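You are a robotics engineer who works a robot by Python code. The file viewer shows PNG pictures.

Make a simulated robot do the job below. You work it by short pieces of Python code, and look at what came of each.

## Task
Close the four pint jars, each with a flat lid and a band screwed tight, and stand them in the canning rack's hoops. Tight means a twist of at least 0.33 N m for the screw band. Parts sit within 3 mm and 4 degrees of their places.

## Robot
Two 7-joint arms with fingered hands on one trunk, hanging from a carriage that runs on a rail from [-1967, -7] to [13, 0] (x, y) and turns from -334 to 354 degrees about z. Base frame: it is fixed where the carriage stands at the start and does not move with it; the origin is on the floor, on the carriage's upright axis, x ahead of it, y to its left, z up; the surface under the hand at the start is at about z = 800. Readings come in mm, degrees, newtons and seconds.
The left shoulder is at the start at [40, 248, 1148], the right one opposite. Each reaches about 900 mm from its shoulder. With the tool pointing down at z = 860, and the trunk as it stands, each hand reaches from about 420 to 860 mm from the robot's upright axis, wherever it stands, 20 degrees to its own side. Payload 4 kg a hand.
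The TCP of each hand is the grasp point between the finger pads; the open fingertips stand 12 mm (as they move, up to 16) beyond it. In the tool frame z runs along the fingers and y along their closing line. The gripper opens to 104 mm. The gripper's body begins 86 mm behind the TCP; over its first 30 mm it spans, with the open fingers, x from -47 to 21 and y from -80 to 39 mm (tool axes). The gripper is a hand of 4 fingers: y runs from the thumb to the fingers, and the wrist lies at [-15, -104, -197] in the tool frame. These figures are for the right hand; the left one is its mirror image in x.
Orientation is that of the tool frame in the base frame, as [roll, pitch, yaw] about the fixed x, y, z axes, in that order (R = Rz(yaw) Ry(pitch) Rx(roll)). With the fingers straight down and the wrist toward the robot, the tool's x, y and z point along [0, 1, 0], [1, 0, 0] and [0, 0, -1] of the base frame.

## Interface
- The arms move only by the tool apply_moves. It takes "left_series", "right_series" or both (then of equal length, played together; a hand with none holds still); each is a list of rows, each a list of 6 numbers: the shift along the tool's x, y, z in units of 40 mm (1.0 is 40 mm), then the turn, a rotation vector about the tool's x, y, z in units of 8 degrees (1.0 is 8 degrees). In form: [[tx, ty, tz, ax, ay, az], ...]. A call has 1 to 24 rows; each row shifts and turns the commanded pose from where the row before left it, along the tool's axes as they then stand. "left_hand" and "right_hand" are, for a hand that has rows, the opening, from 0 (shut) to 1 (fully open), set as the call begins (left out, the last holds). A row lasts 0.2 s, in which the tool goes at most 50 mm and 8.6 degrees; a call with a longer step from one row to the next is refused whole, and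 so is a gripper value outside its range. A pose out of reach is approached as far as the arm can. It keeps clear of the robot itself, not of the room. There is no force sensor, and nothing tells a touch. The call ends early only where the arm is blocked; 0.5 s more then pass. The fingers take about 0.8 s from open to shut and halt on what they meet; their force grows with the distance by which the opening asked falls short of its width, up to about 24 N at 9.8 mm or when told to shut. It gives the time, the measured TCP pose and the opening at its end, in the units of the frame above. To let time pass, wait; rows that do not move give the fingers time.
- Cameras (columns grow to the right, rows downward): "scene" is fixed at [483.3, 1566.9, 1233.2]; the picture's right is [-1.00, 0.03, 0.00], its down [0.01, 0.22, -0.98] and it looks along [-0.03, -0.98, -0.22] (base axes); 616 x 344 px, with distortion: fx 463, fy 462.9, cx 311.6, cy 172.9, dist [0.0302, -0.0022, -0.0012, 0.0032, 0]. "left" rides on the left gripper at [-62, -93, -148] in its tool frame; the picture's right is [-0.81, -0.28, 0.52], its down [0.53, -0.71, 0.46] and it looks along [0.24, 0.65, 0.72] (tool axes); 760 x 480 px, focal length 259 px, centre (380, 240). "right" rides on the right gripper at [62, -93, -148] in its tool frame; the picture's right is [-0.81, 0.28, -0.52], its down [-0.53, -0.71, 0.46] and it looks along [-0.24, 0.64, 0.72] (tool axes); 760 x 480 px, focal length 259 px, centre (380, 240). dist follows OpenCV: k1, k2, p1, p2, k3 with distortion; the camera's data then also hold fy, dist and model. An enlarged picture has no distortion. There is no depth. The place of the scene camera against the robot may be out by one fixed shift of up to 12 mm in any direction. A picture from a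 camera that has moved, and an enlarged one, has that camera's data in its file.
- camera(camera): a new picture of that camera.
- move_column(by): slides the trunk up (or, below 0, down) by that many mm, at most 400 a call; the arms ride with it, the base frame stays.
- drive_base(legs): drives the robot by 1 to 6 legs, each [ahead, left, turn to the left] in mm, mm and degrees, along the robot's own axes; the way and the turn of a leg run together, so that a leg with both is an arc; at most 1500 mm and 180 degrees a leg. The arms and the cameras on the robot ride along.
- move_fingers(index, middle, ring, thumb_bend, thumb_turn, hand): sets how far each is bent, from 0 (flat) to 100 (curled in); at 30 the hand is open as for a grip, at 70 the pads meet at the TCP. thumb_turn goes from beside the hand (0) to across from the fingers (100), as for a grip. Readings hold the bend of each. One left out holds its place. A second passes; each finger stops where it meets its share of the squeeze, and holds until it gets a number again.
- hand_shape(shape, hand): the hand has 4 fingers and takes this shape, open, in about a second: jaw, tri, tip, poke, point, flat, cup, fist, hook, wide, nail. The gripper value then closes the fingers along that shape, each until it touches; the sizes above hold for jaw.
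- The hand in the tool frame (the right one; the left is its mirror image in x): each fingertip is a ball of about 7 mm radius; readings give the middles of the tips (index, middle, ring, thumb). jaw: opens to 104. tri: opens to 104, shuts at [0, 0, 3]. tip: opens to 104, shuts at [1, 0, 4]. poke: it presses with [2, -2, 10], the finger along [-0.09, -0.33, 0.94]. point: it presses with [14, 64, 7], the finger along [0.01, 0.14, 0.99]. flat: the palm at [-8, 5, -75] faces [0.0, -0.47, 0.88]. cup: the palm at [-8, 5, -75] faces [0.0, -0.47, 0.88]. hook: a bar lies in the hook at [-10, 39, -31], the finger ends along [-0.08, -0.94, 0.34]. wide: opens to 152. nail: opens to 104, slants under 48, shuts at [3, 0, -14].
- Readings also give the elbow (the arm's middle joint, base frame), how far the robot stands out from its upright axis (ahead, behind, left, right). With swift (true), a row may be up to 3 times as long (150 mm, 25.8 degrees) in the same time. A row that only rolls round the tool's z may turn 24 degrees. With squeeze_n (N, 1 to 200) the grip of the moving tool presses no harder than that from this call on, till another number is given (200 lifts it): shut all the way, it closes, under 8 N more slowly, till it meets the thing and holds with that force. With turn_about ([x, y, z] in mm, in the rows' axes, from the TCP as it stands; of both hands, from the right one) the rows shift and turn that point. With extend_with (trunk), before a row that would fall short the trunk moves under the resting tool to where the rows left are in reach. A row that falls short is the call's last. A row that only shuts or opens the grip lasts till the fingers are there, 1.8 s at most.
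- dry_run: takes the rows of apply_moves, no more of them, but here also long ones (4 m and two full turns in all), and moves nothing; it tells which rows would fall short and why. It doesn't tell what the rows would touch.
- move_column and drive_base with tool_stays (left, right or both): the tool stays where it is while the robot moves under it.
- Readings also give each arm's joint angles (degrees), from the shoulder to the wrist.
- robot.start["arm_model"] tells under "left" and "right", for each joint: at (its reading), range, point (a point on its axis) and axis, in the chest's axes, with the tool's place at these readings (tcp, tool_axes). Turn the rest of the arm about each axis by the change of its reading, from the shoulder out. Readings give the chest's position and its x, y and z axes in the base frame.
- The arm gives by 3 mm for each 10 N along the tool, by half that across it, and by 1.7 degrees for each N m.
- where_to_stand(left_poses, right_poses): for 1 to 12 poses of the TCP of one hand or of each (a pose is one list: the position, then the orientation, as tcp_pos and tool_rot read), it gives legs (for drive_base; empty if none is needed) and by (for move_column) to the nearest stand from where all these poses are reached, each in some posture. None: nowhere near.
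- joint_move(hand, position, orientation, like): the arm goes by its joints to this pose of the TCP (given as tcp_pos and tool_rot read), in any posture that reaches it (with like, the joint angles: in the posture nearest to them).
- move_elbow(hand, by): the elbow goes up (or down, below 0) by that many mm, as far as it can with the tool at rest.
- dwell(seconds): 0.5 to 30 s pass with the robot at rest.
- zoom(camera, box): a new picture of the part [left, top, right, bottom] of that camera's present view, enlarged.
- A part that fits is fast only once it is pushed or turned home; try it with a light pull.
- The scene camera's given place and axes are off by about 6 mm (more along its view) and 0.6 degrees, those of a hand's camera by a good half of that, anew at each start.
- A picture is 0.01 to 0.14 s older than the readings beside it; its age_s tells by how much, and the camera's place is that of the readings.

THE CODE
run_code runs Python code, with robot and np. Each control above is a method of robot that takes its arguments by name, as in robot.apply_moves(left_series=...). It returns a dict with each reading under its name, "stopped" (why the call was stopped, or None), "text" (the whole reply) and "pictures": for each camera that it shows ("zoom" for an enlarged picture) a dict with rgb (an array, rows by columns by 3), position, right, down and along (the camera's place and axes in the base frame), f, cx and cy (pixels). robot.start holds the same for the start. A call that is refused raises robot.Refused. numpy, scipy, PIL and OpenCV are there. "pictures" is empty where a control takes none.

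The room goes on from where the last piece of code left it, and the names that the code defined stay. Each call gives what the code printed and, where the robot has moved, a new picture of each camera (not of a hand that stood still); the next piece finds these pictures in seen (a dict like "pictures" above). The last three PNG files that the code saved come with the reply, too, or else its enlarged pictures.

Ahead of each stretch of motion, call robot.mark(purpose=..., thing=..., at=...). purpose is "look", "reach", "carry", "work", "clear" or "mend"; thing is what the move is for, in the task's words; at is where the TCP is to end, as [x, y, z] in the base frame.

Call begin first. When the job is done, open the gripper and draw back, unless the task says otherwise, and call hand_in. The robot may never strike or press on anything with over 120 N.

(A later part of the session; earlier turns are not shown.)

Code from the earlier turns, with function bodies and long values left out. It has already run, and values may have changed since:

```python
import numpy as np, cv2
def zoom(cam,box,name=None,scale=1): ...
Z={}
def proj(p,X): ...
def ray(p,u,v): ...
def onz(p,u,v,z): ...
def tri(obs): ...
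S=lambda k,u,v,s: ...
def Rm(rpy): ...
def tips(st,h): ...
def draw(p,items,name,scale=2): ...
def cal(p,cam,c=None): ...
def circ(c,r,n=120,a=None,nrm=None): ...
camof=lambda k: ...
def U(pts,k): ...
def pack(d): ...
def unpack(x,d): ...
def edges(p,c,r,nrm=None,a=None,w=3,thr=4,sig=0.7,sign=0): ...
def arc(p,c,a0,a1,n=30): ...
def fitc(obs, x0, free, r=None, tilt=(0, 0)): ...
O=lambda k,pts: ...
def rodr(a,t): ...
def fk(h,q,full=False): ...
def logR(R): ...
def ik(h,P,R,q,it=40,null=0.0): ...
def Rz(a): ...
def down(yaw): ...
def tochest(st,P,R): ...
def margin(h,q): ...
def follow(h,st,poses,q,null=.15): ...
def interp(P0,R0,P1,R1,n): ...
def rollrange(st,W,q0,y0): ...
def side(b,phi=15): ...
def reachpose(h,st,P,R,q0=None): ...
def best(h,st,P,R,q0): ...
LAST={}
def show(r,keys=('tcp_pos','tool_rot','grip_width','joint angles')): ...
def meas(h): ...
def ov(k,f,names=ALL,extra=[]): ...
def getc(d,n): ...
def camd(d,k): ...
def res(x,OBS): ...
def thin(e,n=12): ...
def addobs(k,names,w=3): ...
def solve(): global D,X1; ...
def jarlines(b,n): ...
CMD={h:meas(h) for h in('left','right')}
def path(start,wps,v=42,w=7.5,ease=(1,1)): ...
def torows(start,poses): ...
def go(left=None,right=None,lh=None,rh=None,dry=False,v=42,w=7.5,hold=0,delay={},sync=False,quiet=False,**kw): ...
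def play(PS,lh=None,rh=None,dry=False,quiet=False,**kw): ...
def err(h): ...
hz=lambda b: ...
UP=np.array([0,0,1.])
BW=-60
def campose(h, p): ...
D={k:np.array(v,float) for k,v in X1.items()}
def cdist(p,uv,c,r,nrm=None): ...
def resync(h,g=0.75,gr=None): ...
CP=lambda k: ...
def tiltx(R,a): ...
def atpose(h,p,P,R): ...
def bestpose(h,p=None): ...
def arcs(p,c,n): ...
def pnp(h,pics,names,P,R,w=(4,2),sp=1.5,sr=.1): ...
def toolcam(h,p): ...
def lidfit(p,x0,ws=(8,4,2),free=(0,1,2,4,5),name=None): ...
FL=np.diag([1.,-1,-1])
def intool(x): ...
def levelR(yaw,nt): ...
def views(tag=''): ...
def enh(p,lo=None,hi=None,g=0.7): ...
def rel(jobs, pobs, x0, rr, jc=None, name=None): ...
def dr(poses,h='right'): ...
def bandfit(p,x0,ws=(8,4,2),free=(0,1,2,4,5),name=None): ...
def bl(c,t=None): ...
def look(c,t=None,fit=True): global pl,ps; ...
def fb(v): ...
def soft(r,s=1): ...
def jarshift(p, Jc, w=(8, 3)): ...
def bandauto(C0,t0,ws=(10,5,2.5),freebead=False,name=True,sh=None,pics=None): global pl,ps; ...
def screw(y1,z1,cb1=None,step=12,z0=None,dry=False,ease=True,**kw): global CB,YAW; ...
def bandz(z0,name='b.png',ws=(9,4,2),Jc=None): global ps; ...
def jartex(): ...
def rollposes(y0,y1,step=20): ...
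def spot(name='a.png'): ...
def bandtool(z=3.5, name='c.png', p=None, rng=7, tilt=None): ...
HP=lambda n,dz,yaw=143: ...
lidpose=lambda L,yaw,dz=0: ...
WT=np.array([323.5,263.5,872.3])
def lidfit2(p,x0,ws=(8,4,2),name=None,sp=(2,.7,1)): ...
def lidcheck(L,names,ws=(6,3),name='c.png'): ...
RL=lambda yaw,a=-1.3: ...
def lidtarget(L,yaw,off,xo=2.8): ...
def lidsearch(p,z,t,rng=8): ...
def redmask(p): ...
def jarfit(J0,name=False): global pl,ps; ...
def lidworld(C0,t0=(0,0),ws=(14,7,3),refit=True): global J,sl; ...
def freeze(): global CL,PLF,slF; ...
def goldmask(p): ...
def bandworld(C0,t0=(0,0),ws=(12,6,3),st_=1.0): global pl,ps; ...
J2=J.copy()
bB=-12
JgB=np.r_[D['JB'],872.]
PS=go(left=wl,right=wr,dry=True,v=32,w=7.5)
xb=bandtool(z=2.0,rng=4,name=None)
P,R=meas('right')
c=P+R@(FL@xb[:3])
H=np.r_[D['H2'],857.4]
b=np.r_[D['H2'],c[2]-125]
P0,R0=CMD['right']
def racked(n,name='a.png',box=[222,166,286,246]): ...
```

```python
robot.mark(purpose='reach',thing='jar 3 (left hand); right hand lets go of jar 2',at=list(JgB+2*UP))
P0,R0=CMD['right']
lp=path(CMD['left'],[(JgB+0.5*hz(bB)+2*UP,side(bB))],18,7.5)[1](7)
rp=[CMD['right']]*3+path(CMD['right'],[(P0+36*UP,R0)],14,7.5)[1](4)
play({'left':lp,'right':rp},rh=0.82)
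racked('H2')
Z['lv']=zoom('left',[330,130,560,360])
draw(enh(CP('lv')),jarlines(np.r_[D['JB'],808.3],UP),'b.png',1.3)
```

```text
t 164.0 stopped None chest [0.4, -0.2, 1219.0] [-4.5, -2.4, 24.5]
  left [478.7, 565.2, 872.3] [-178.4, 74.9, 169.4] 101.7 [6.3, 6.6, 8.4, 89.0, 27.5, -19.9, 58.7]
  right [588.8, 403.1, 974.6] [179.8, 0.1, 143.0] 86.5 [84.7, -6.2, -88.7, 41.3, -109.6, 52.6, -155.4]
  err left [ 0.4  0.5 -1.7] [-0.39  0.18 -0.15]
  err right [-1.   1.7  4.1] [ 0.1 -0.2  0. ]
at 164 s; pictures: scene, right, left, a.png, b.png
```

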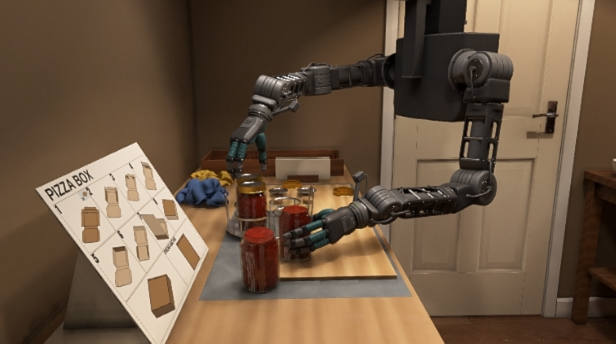

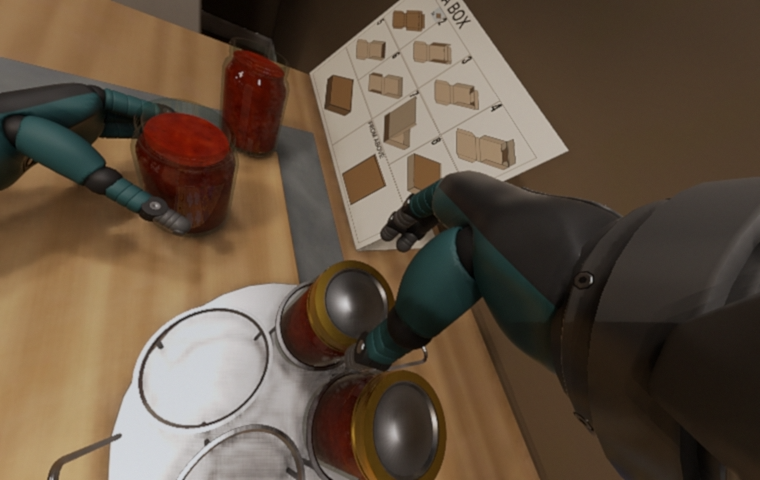

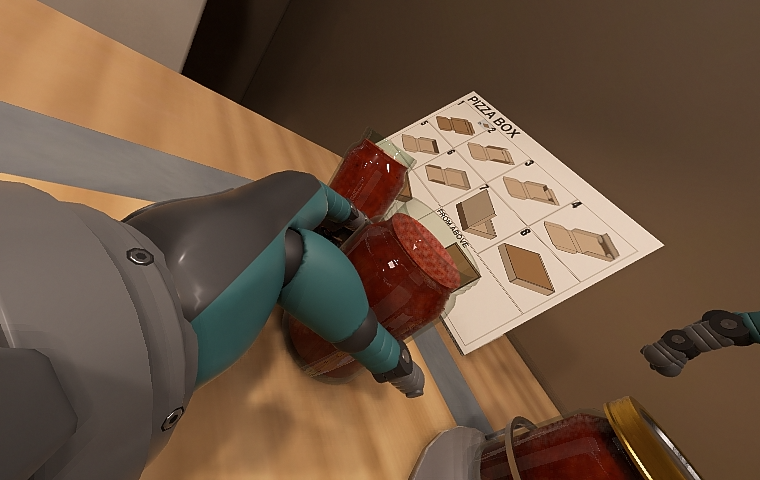

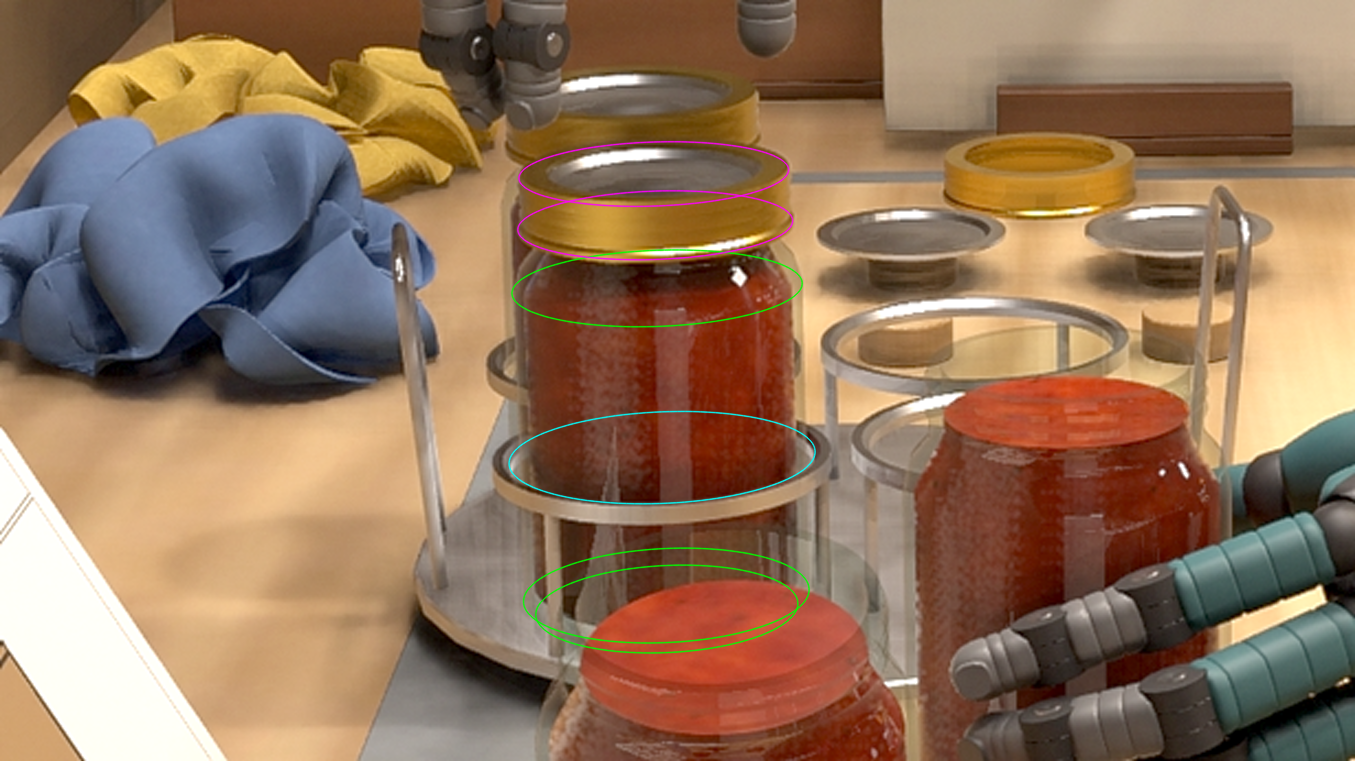

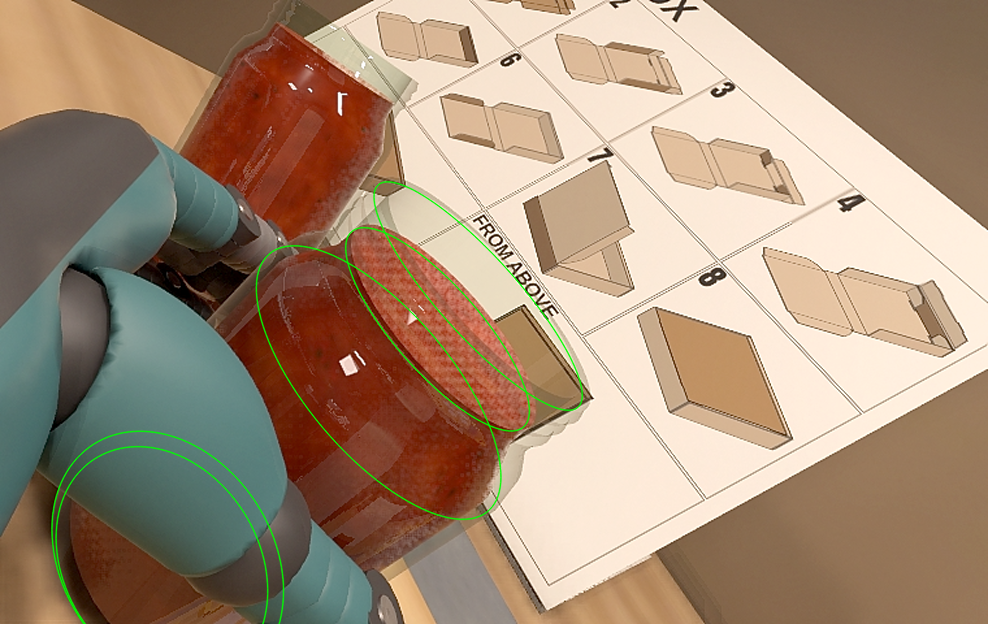

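```python
L=np.r_[D['L4'],825.9];RLp=RL(160)
PLp=L+2.9*UP-RLp@[4.6,0.2,0]-[1.3,1.6,-0.8]
print(PLp)
Pl=CMD['left'][0]
wl=[(Pl+[-4,0,18],side(bB)),(np.r_[410,520,894.],side(-26)),(np.r_[340,400,894.],side(-46)),(WT+[-1,10,18],side(-59)),(WT,side(BW))] if np.size(WT)==3 else None
wr=[(np.r_[560,310,990.],down(146)),(np.r_[490,150,950.],down(153)),(PLp+[5,14,52],RL(159)),(PLp+8*UP,RLp)]
nl,fl=path(CMD['left'],wl,30,5);nr,fr=path(CMD['right'],wr,36,7.5);print(nl,nr)
lp=[CMD['left']]*4+fl(nl);rp=fr(max(nr,len(lp)-2));rp+=[rp[-1]]*(len(lp)-len(rp))
play({'left':lp,'right':rp},dry=True)
print(np.c_[[p[0] for p in lp],[p[0] for p in rp]].round(0))
```

```text
[439.7   39.24 829.6 ]
14 14
left 18 rows: every row is in reach
left fingertips at the last pose, as now bent (base frame): [[377.0, 289.0, 876.0], [376.0, 292.0, 860.0], [372.0, 299.0, 845.0], [274.0, 232.0, 871.0]]
right 18 rows: every row is in reach
right fingertips at the last pose, as now bent (base frame): [[448.0, 89.0, 837.0], [465.0, 83.0, 837.0], [460.0, 23.0, 894.0], [422.0, -9.0, 835.0]]
[[478. 565. 874. 586. 389. 975.]
 [478. 565. 874. 579. 366. 982.]
 [478. 565. 874. 569. 336. 988.]
 [478. 565. 874. 559. 307. 990.]
 [476. 565. 889. 547. 278. 988.]
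 [464. 561. 893. 535. 249. 982.]
 [436. 543. 894. 522. 220. 975.]
 [410. 520. 894. 509. 191. 966.]
 [390. 497. 894. 496. 164. 956.]
 [371. 470. 894. 484. 138. 945.]
 [355. 441. 894. 471. 110. 931.]
 [343. 411. 894. 458.  83. 914.]
 [336. 379. 894. 448.  62. 893.]
 [330. 344. 894. 443.  48. 870.]
 [325. 310. 893. 440.  41. 849.]
 [323. 281. 891. 440.  39. 838.]
 [323. 268. 884. 440.  39. 838.]
 [324. 264. 872. 440.  39. 838.]]
at 164 s; pictures: scene
```

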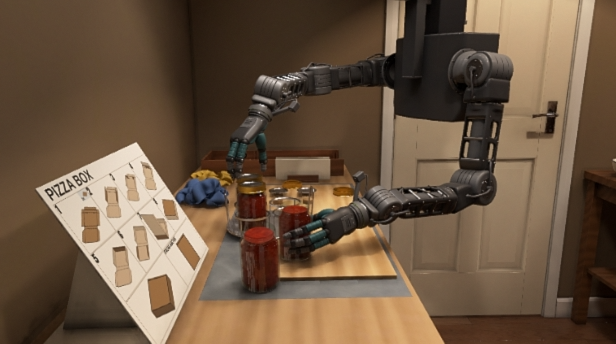

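```python
robot.mark(purpose='carry',thing='jar 3 to the work spot (left); right hand reaches for the flat lid',at=list(WT))
wl=[(Pl+[-3,0,17],side(bB),14),(np.r_[410,520,894.],side(-26)),(np.r_[340,400,894.],side(-46)),(WT+[-1,10,18],side(-59)),(WT,side(BW),12)]
nl,fl=path(CMD['left'],wl,32,5);print(nl)
lp=[CMD['left']]*4+fl(nl);rp=fr(len(lp)-3);rp+=[rp[-1]]*3
play({'left':lp,'right':rp},lh=0.0,squeeze_n=200)
p=zoom('right',[320,215,440,365])
x=lidfit2(p,lidsearch(p,-10.9,[1.3,0]),ws=(3,2),sp=(2,2,1),name='a.png');print(x)
J,sl=jarfit(J2.copy(),name=False)
```

```text
15
t 168.8 stopped None chest [-0.3, 0.3, 1216.9] [-4.5, -2.3, 24.5]
  left [325.7, 268.5, 883.8] [176.0, 75.4, 116.2] 67.6 [-3.2, 61.6, -41.7, 120.5, 58.3, 6.8, 63.2]
  right [438.4, 38.5, 840.1] [178.5, 0.1, 160.0] 86.5 [72.4, 65.0, -104.3, 126.9, -138.1, 37.0, -143.9]
  err left [ 2.2  5.  11.5] [ 0.13 -1.09  0.07]
  err right [-1.3 -0.7  2.5] [ 0.15 -0.16  0.  ]
[  4.03  -0.46 -11.14  33.7    1.51  -0.11]
jar [324.6  264.02 930.19] left shift [-0.   -1.43  2.02] 50 50
at 169 s; pictures: scene, right, left, a.png
```

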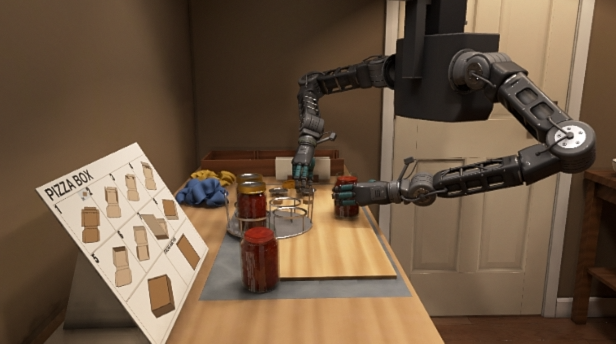

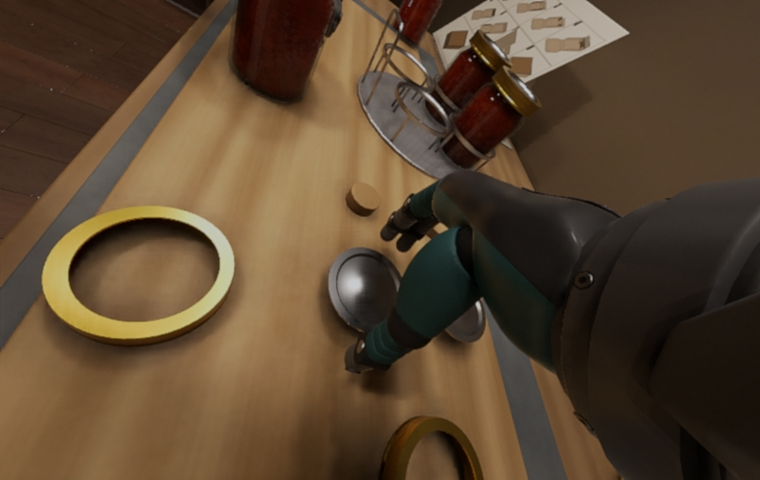

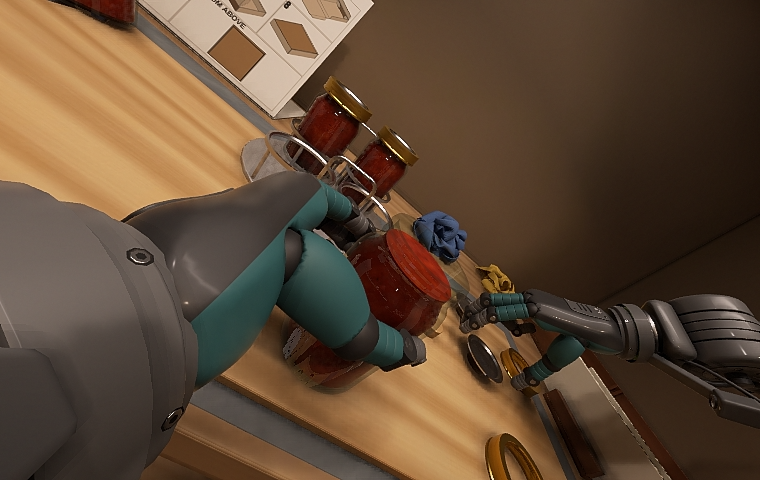

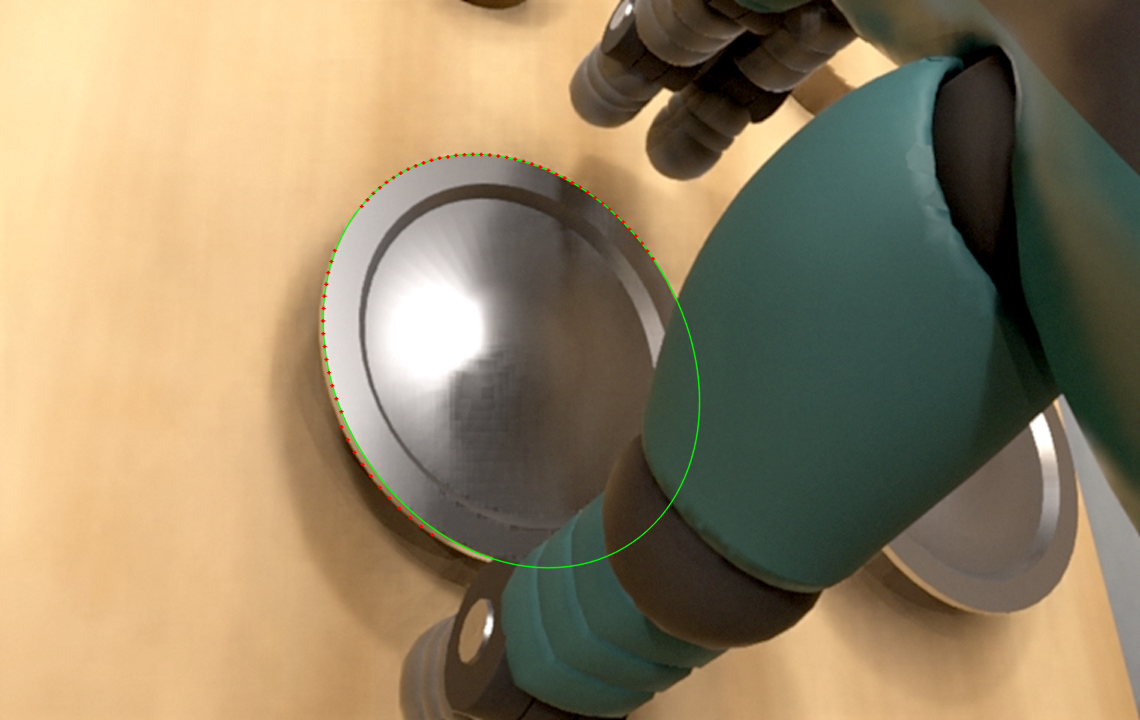

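```python
r=robot.camera(camera='left');print(r['text']);print(r.keys())
print(r['pictures']['left']['position'], CMD['left'][0]+CMD['left'][1]@[-62,-93,-148])
Z['sv']=zoom('scene',[305,150,395,230]);draw(enh(CP('sv')),jarlines(np.r_[J[:2],808.3],UP),'a.png',2)
Z['lv']=zoom('left',[260,170,500,410]);draw(enh(CP('lv')),jarlines(np.r_[J[:2],808.3],UP),'b.png',1.5)
Z['rv']=zoom('right',[190,0,390,130]);draw(enh(CP('rv')),jarlines(np.r_[J[:2],808.3],UP),'c.png',1.5)
print({k:LAST[k] for k in LAST if k.startswith('left')})
```

```text
taken
dict_keys(['stopped', 'text', 'taken', 'pictures'])
[179.9 331.7 979.4] [179.5  326.91 970.49]
{'left_tcp_pos': [325.7, 268.5, 883.8], 'left_tool_rot': [176.0, 75.4, 116.2], 'left_grip_width': 67.6, 'left_shape': 'jaw', 'left_bend': [45.0, 45.0, 46.0, 45.0, 96.0], 'left_fingertips': [[-6.7, 40.0, 4.0], [10.0, 39.9, 3.1], [27.8, 39.5, 0.0], [-6.7, -45.7, 3.0]], 'left_joint angles': [-3.2, 61.6, -41.7, 120.5, 58.3, 6.8, 63.2], 'left_elbow': [-170.4, 496.4, 1047.2], "left joints allow a turn about the tool's z of": [360.0, -150.0]}
at 169 s; pictures: a.png, b.png, c.png
```

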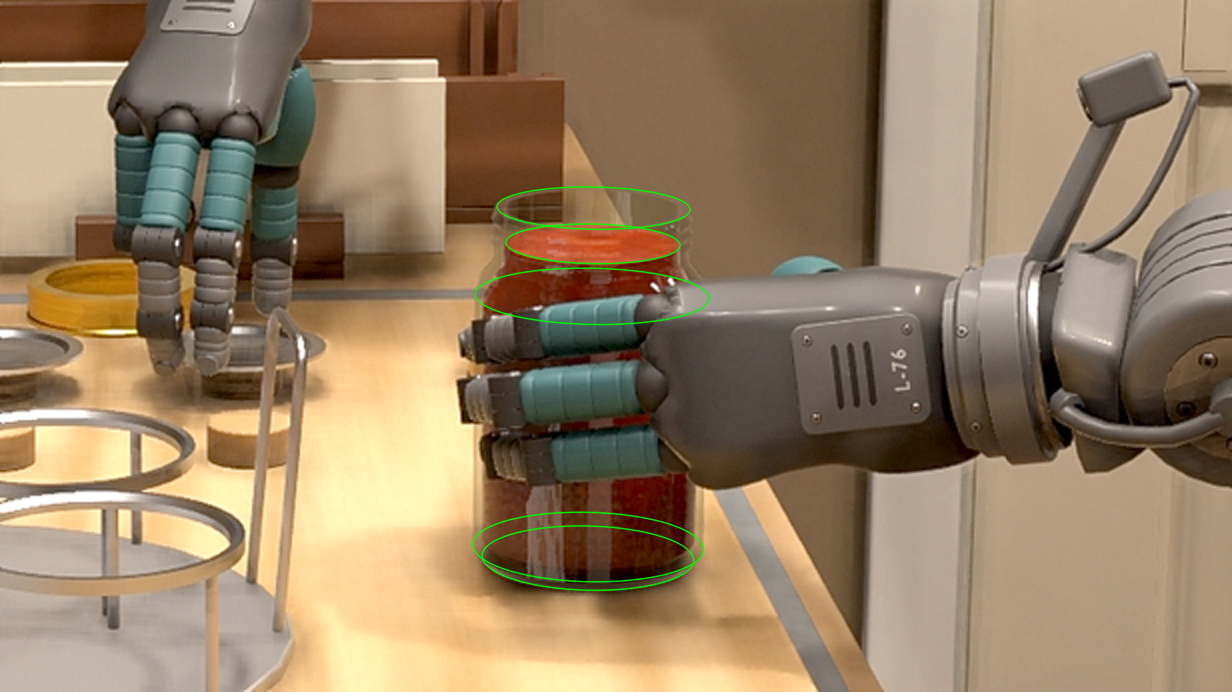

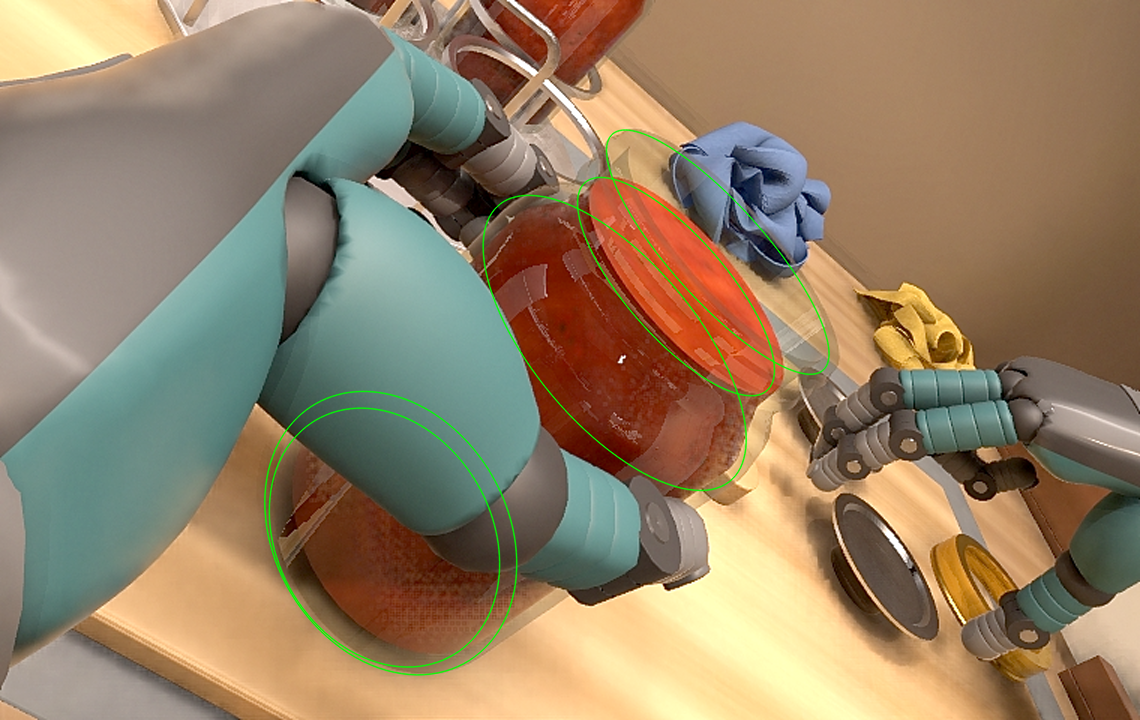

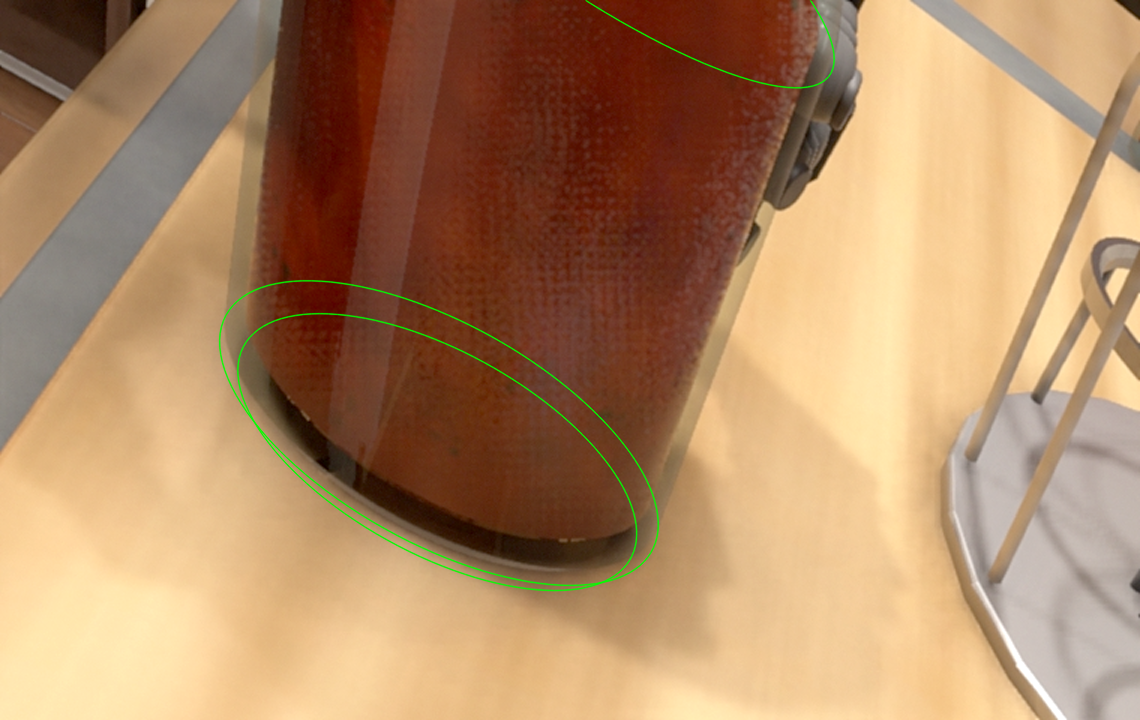

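```python
robot.mark(purpose='mend',thing='jar 3: ease the pressure and grip it lower',at=list(WT))
Pm,Rm_=meas('left')
go(left=[(WT+[0.3,2.5,9.5],side(BW))],v=10)
print(LAST['left_fingertips'],LAST['left_grip_width'])
J,sl=jarfit(J.copy(),name=True)
```

```text
t 169.6 stopped None chest [-0.6, -0.3, 1216.6] [-4.4, -2.4, 24.5]
  left [325.1, 267.4, 885.8] [178.1, 75.1, 118.2] 67.8 [-4.1, 61.8, -40.1, 121.2, 58.9, 5.4, 62.8]
  right [437.9, 38.4, 839.4] [178.6, 0.2, 160.0] 86.5 [72.4, 65.1, -104.3, 127.0, -138.1, 37.0, -143.9]
  err left [1.3 1.4 4. ] [ 0.15 -0.48  0.04]
[[-6.7, 40.0, 4.0], [11.6, 40.1, 2.7], [28.3, 39.5, 0.0], [-5.1, -45.1, 3.2]] 67.8
jar [324.45 263.99 930.17] left shift [-0.97 -1.33  1.95] 50 50
at 170 s; pictures: scene, a.png, b.png
```

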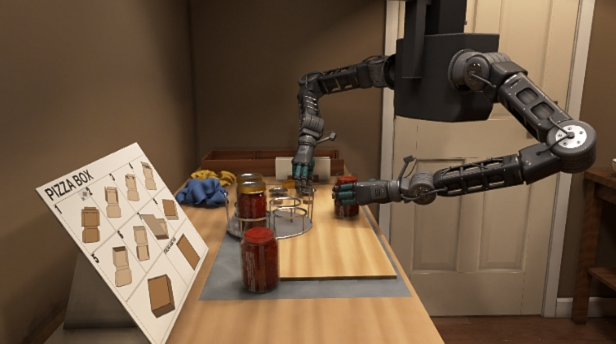

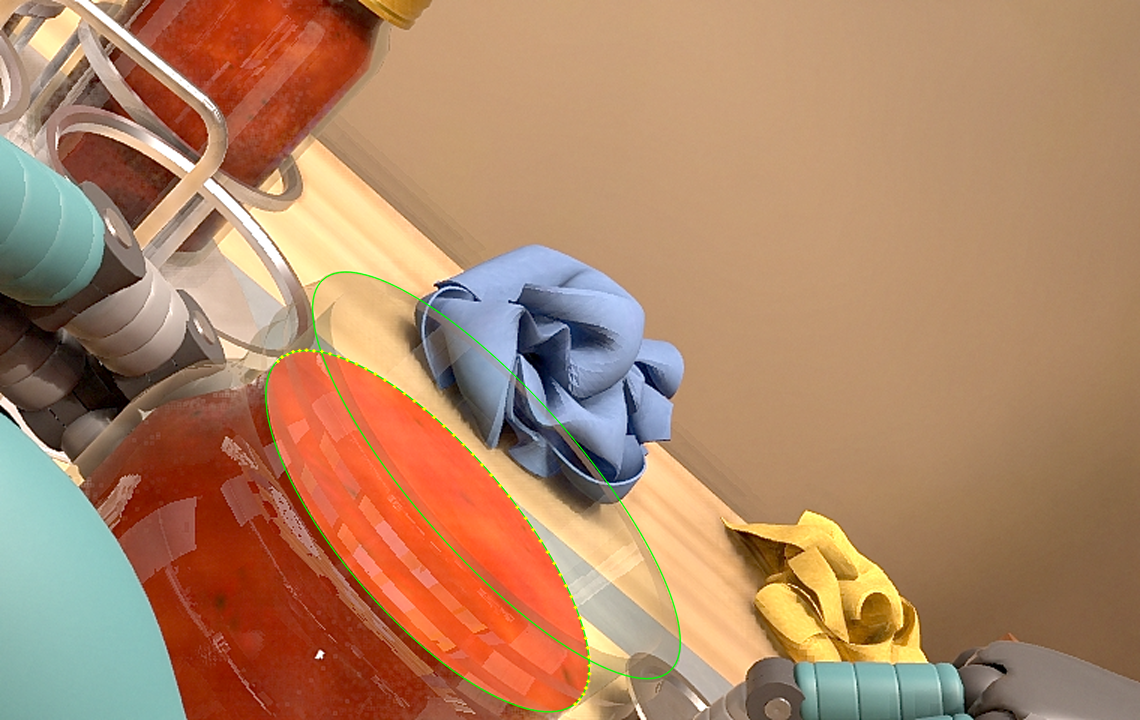

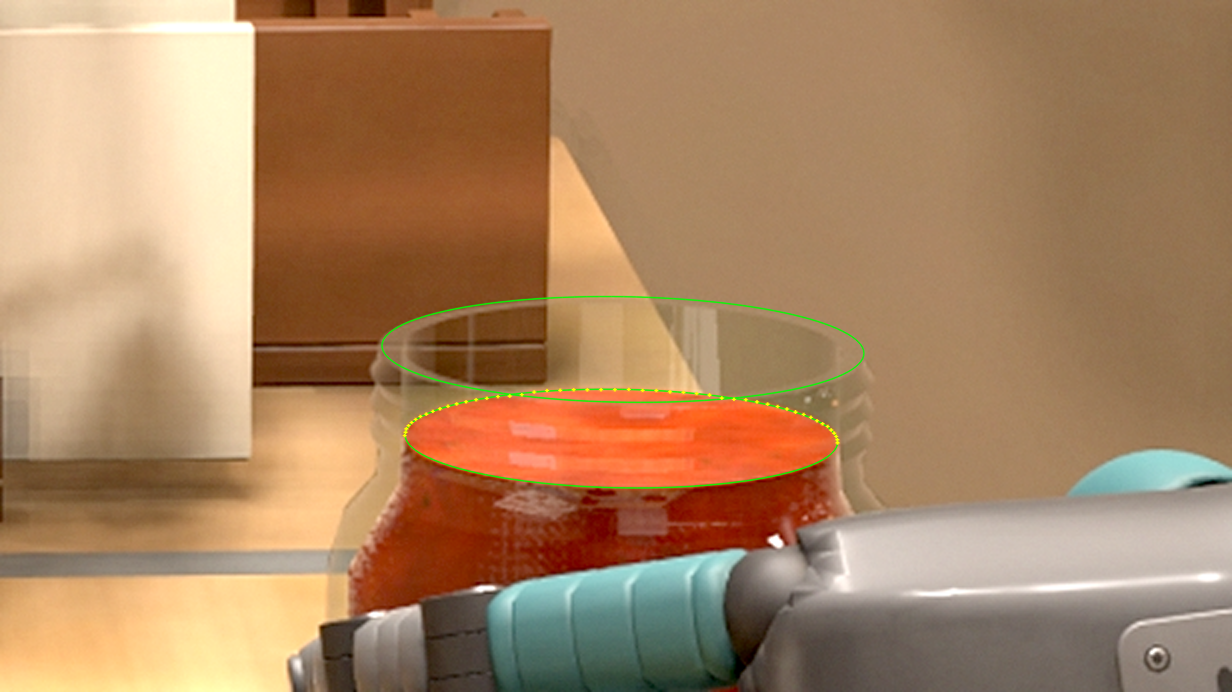

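```python
WT3=np.array([326.3,263.8,872.3])
Pr,Rr=CMD['right']
lp=[CMD['left']]*2+path(CMD['left'],[(WT3,side(BW))],6,7.5)[1](3)
rp=path(CMD['right'],[(Pr+Rr@[-0.5,0,0]-8.3*UP,Rr)],4,7.5)[1](4);rp+=[rp[-1]]
play({'left':lp,'right':rp},lh=0.92)
p=zoom('right',[320,215,440,365])
x=lidfit2(p,lidsearch(p,-2.9,[1.3,0]),ws=(3,2),sp=(2,2,1),name='a.png');print(x)
J,sl=jarfit(J.copy(),name=False)
```

```text
t 171.6 stopped None chest [-0.8, -0.6, 1216.8] [-4.5, -2.4, 24.5]
  left [327.0, 264.1, 871.4] [-178.6, 74.9, 121.3] 92.8 [-2.0, 60.6, -43.2, 119.1, 58.0, 5.8, 63.3]
  right [439.2, 38.5, 830.5] [178.6, 0.1, 160.0] 86.5 [71.3, 64.3, -104.3, 125.9, -139.4, 36.5, -143.4]
  err left [ 0.7  0.3 -0.9] [-0.1   0.36 -0.05]
  err right [-1.  -0.6  1.2] [ 0.06 -0.13  0.  ]
[ 4.61 -1.22 -3.06 33.7   1.32 -0.13]
jar [324.55 263.82 930.29] left shift [-0.57 -1.28  2.1 ] 50 50
at 172 s; pictures: scene, right, left, a.png
```

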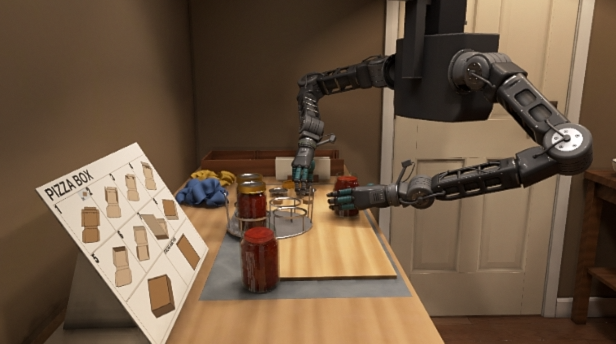

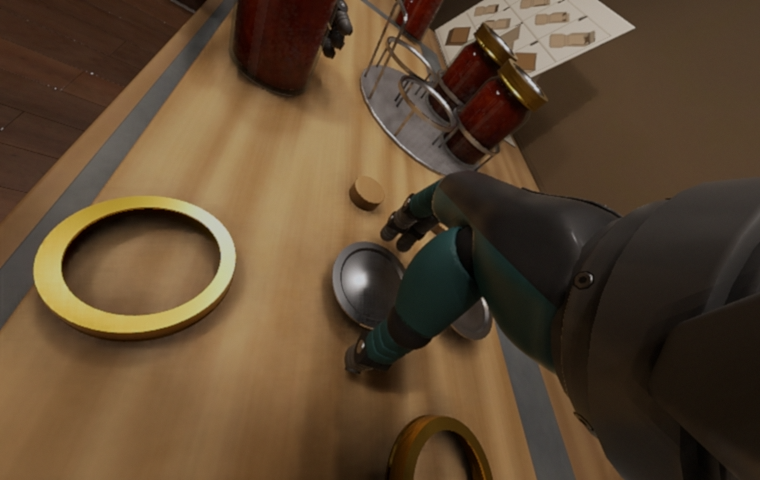

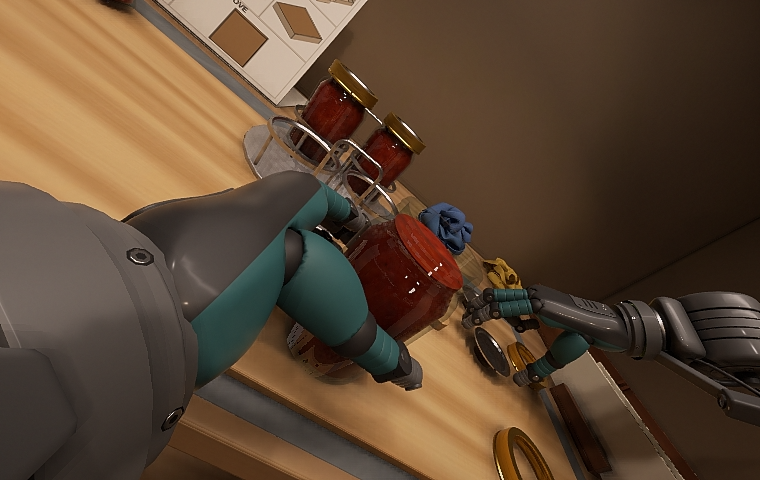

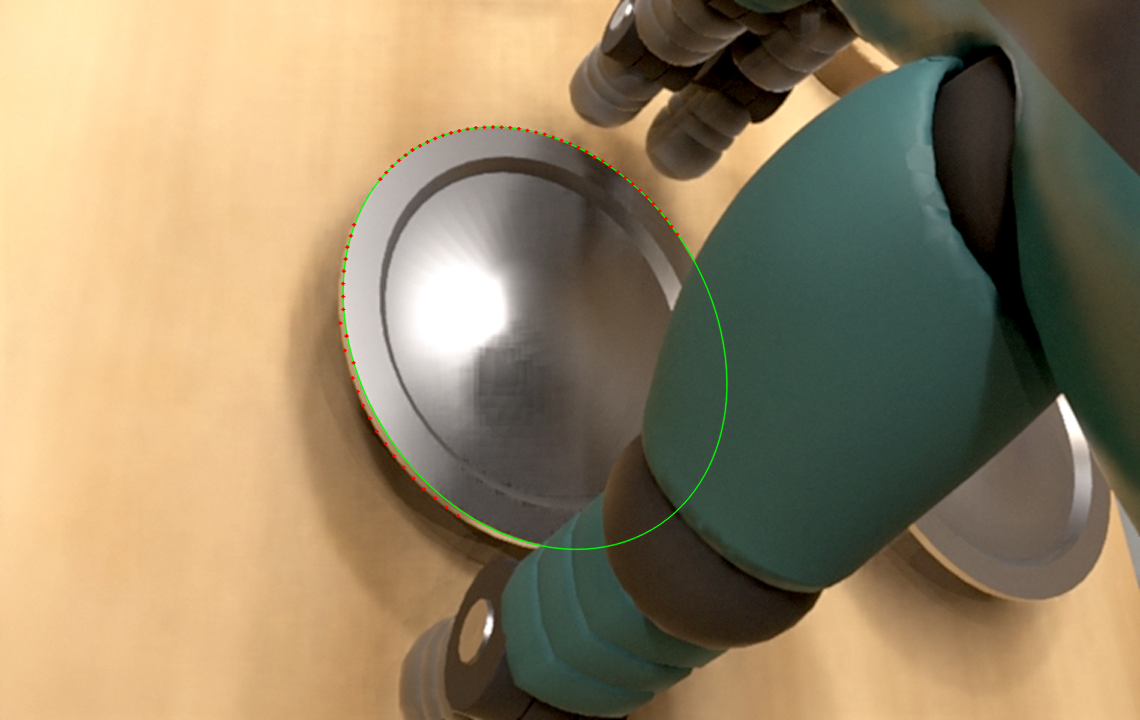

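```python
robot.mark(purpose='reach',thing='grip jar 3 (left) and the flat lid (right)',at=list(CMD['right'][0]))
Pr,Rr=CMD['right']
go(left=[CMD['left']],right=[(Pr+Rr@[0,0.6,0],Rr)],lh=0.0,hold=4)
print(LAST['left_fingertips'])
p=zoom('right',[320,215,440,365])
x=lidfit2(p,x,ws=(3,2),sp=(2,2,1));print(x)
go(right=[CMD['right']],rh=0.606,squeeze_n=3,hold=4)
p=zoom('right',[320,215,440,365])
x=lidfit2(p,x,ws=(6,3,2),sp=(2,2,1),name='a.png');print(x,LAST['right_fingertips'])
p=zoom('scene',[285,172,325,200],'b.png',1.5)
```

```text
t 173.5 stopped None chest [-0.1, 0.1, 1216.8] [-4.5, -2.4, 24.5]
  left [326.4, 263.1, 870.7] [-179.0, 74.9, 120.8] 68.7 [-2.0, 60.6, -43.3, 119.1, 57.9, 5.9, 63.3]
  right [439.1, 38.0, 830.4] [178.6, 0.2, 160.0] 86.5 [71.3, 64.3, -104.3, 125.9, -139.4, 36.5, -143.3]
  err left [ 0.1 -0.7 -1.6] [-0.05  0.27 -0.17]
  err right [-1.3 -1.6  1.1] [ 0.03 -0.22  0.  ]
[[-6.1, 39.7, 4.1], [10.1, 41.9, 3.7], [27.8, 41.2, 0.3], [0.0, -45.0, 2.9]]
[ 4.63 -1.72 -3.08 33.7   1.28 -0.19]
t 175.3 stopped None chest [-0.1, 0.1, 1216.8] [-4.5, -2.4, 24.5]
  left [326.5, 263.1, 870.7] [-179.6, 74.8, 120.1] 68.7 [-2.0, 60.6, -43.3, 119.1, 57.9, 5.9, 63.3]
  right [439.1, 38.1, 830.4] [178.6, 0.2, 160.0] 63.5 [71.3, 64.3, -104.3, 125.9, -139.4, 36.5, -143.3]
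  err right [-1.3 -1.5  1.1] [ 0.03 -0.22  0.  ]
[ 4.65 -1.09 -3.14 33.7   2.81  1.43] [[7.6, 37.5, 3.5], [-9.1, 38.3, 3.7], [-24.8, -5.6, -57.7], [0.2, -41.1, 2.0]]
at 175 s; pictures: scene, right, left, a.png, b.png
```

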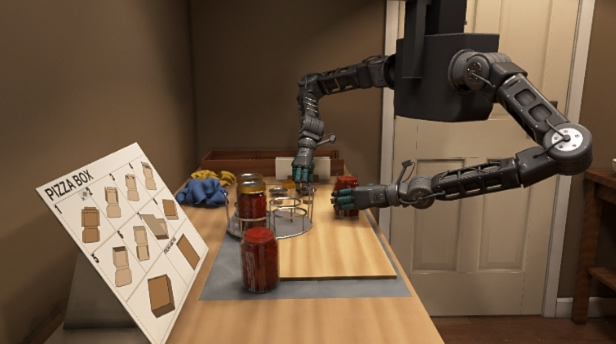

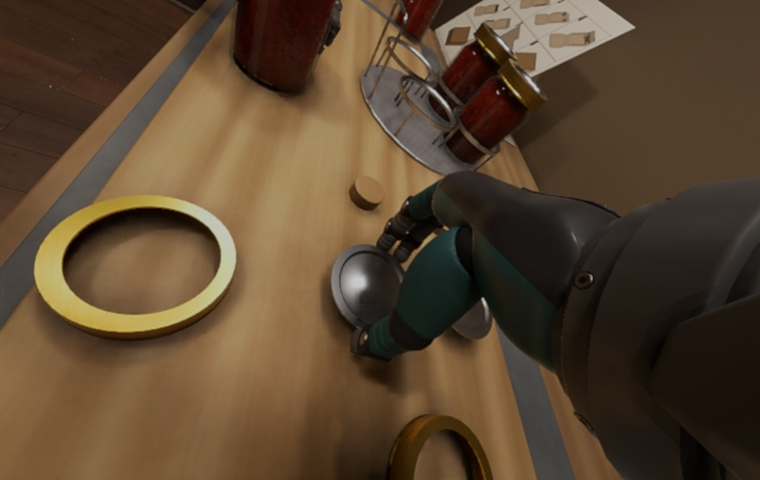

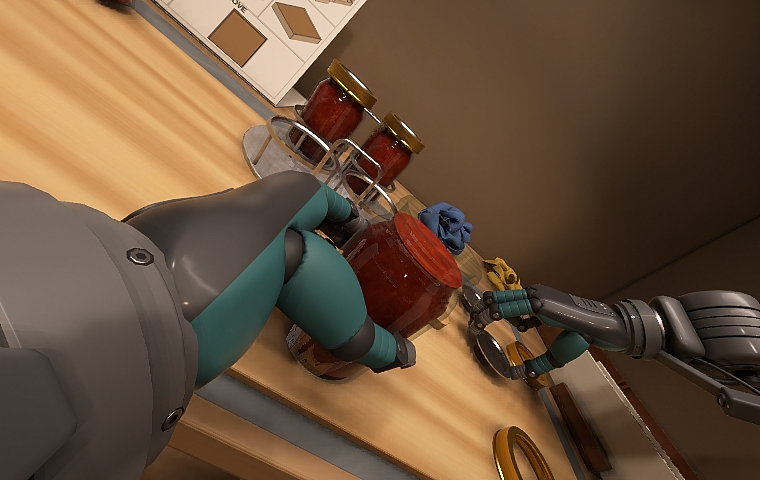

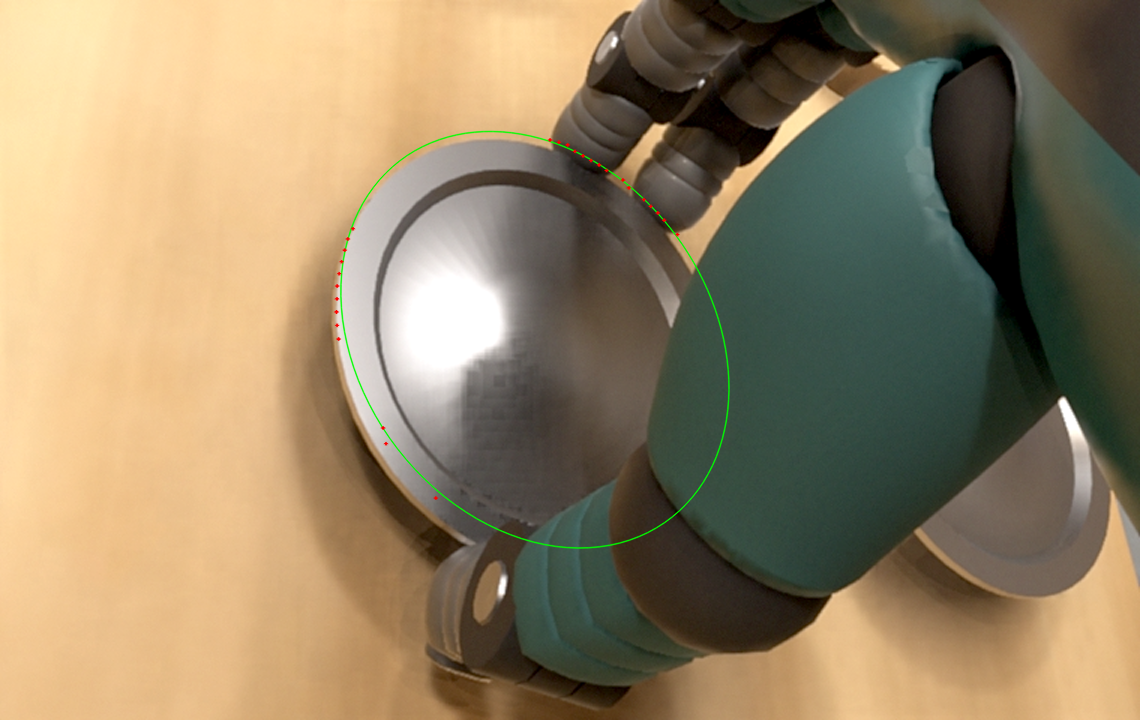

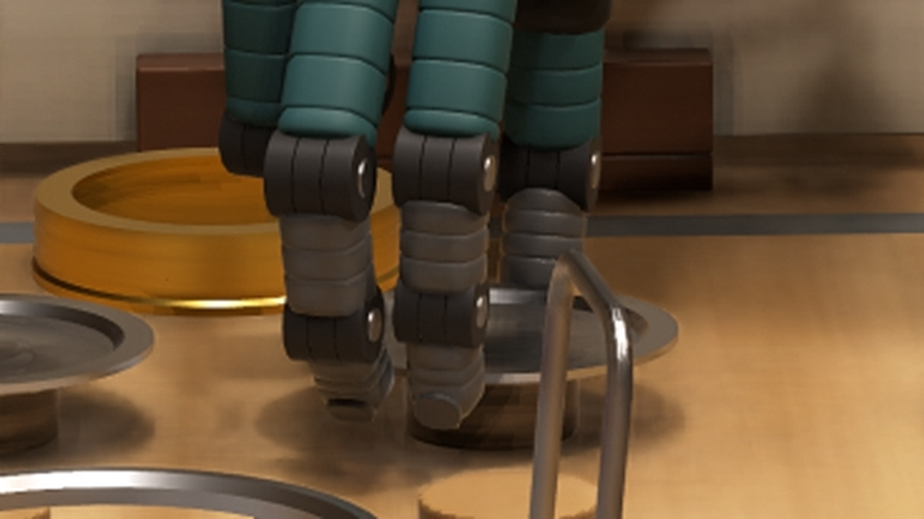

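```python
p=zoom('right',[320,215,440,365])
x=lidfit2(p,lidsearch(p,-3,[1.3,0]),ws=(3,2),sp=(2,2,1),name='a.png');print(x)
J,sl=jarfit(J.copy(),name=False)
Z['lv2']=zoom('left',[290,180,490,400]);draw(enh(CP('lv2')),jarlines(np.r_[J[:2],808.3]+sl,UP),'b.png',1.5)
Z['sv2']=zoom('scene',[320,165,385,222]);draw(enh(CP('sv2')),jarlines(np.r_[J[:2],808.3],UP),'c.png',2)
P,R=meas('left');print(R.T@(np.r_[J[:2],P[2]]+sl*[1,1,0]-P),LAST['left_bend'])
```

```text
[ 4.43  1.46 -3.11 33.7   1.    0.02]
jar [324.69 264.44 930.43] left shift [-0.71 -1.12  2.17] 50 50
[ 0.38 -2.08 -1.39] [44.0, 43.0, 44.0, 44.0, 99.0]
at 175 s; pictures: a.png, b.png, c.png
```

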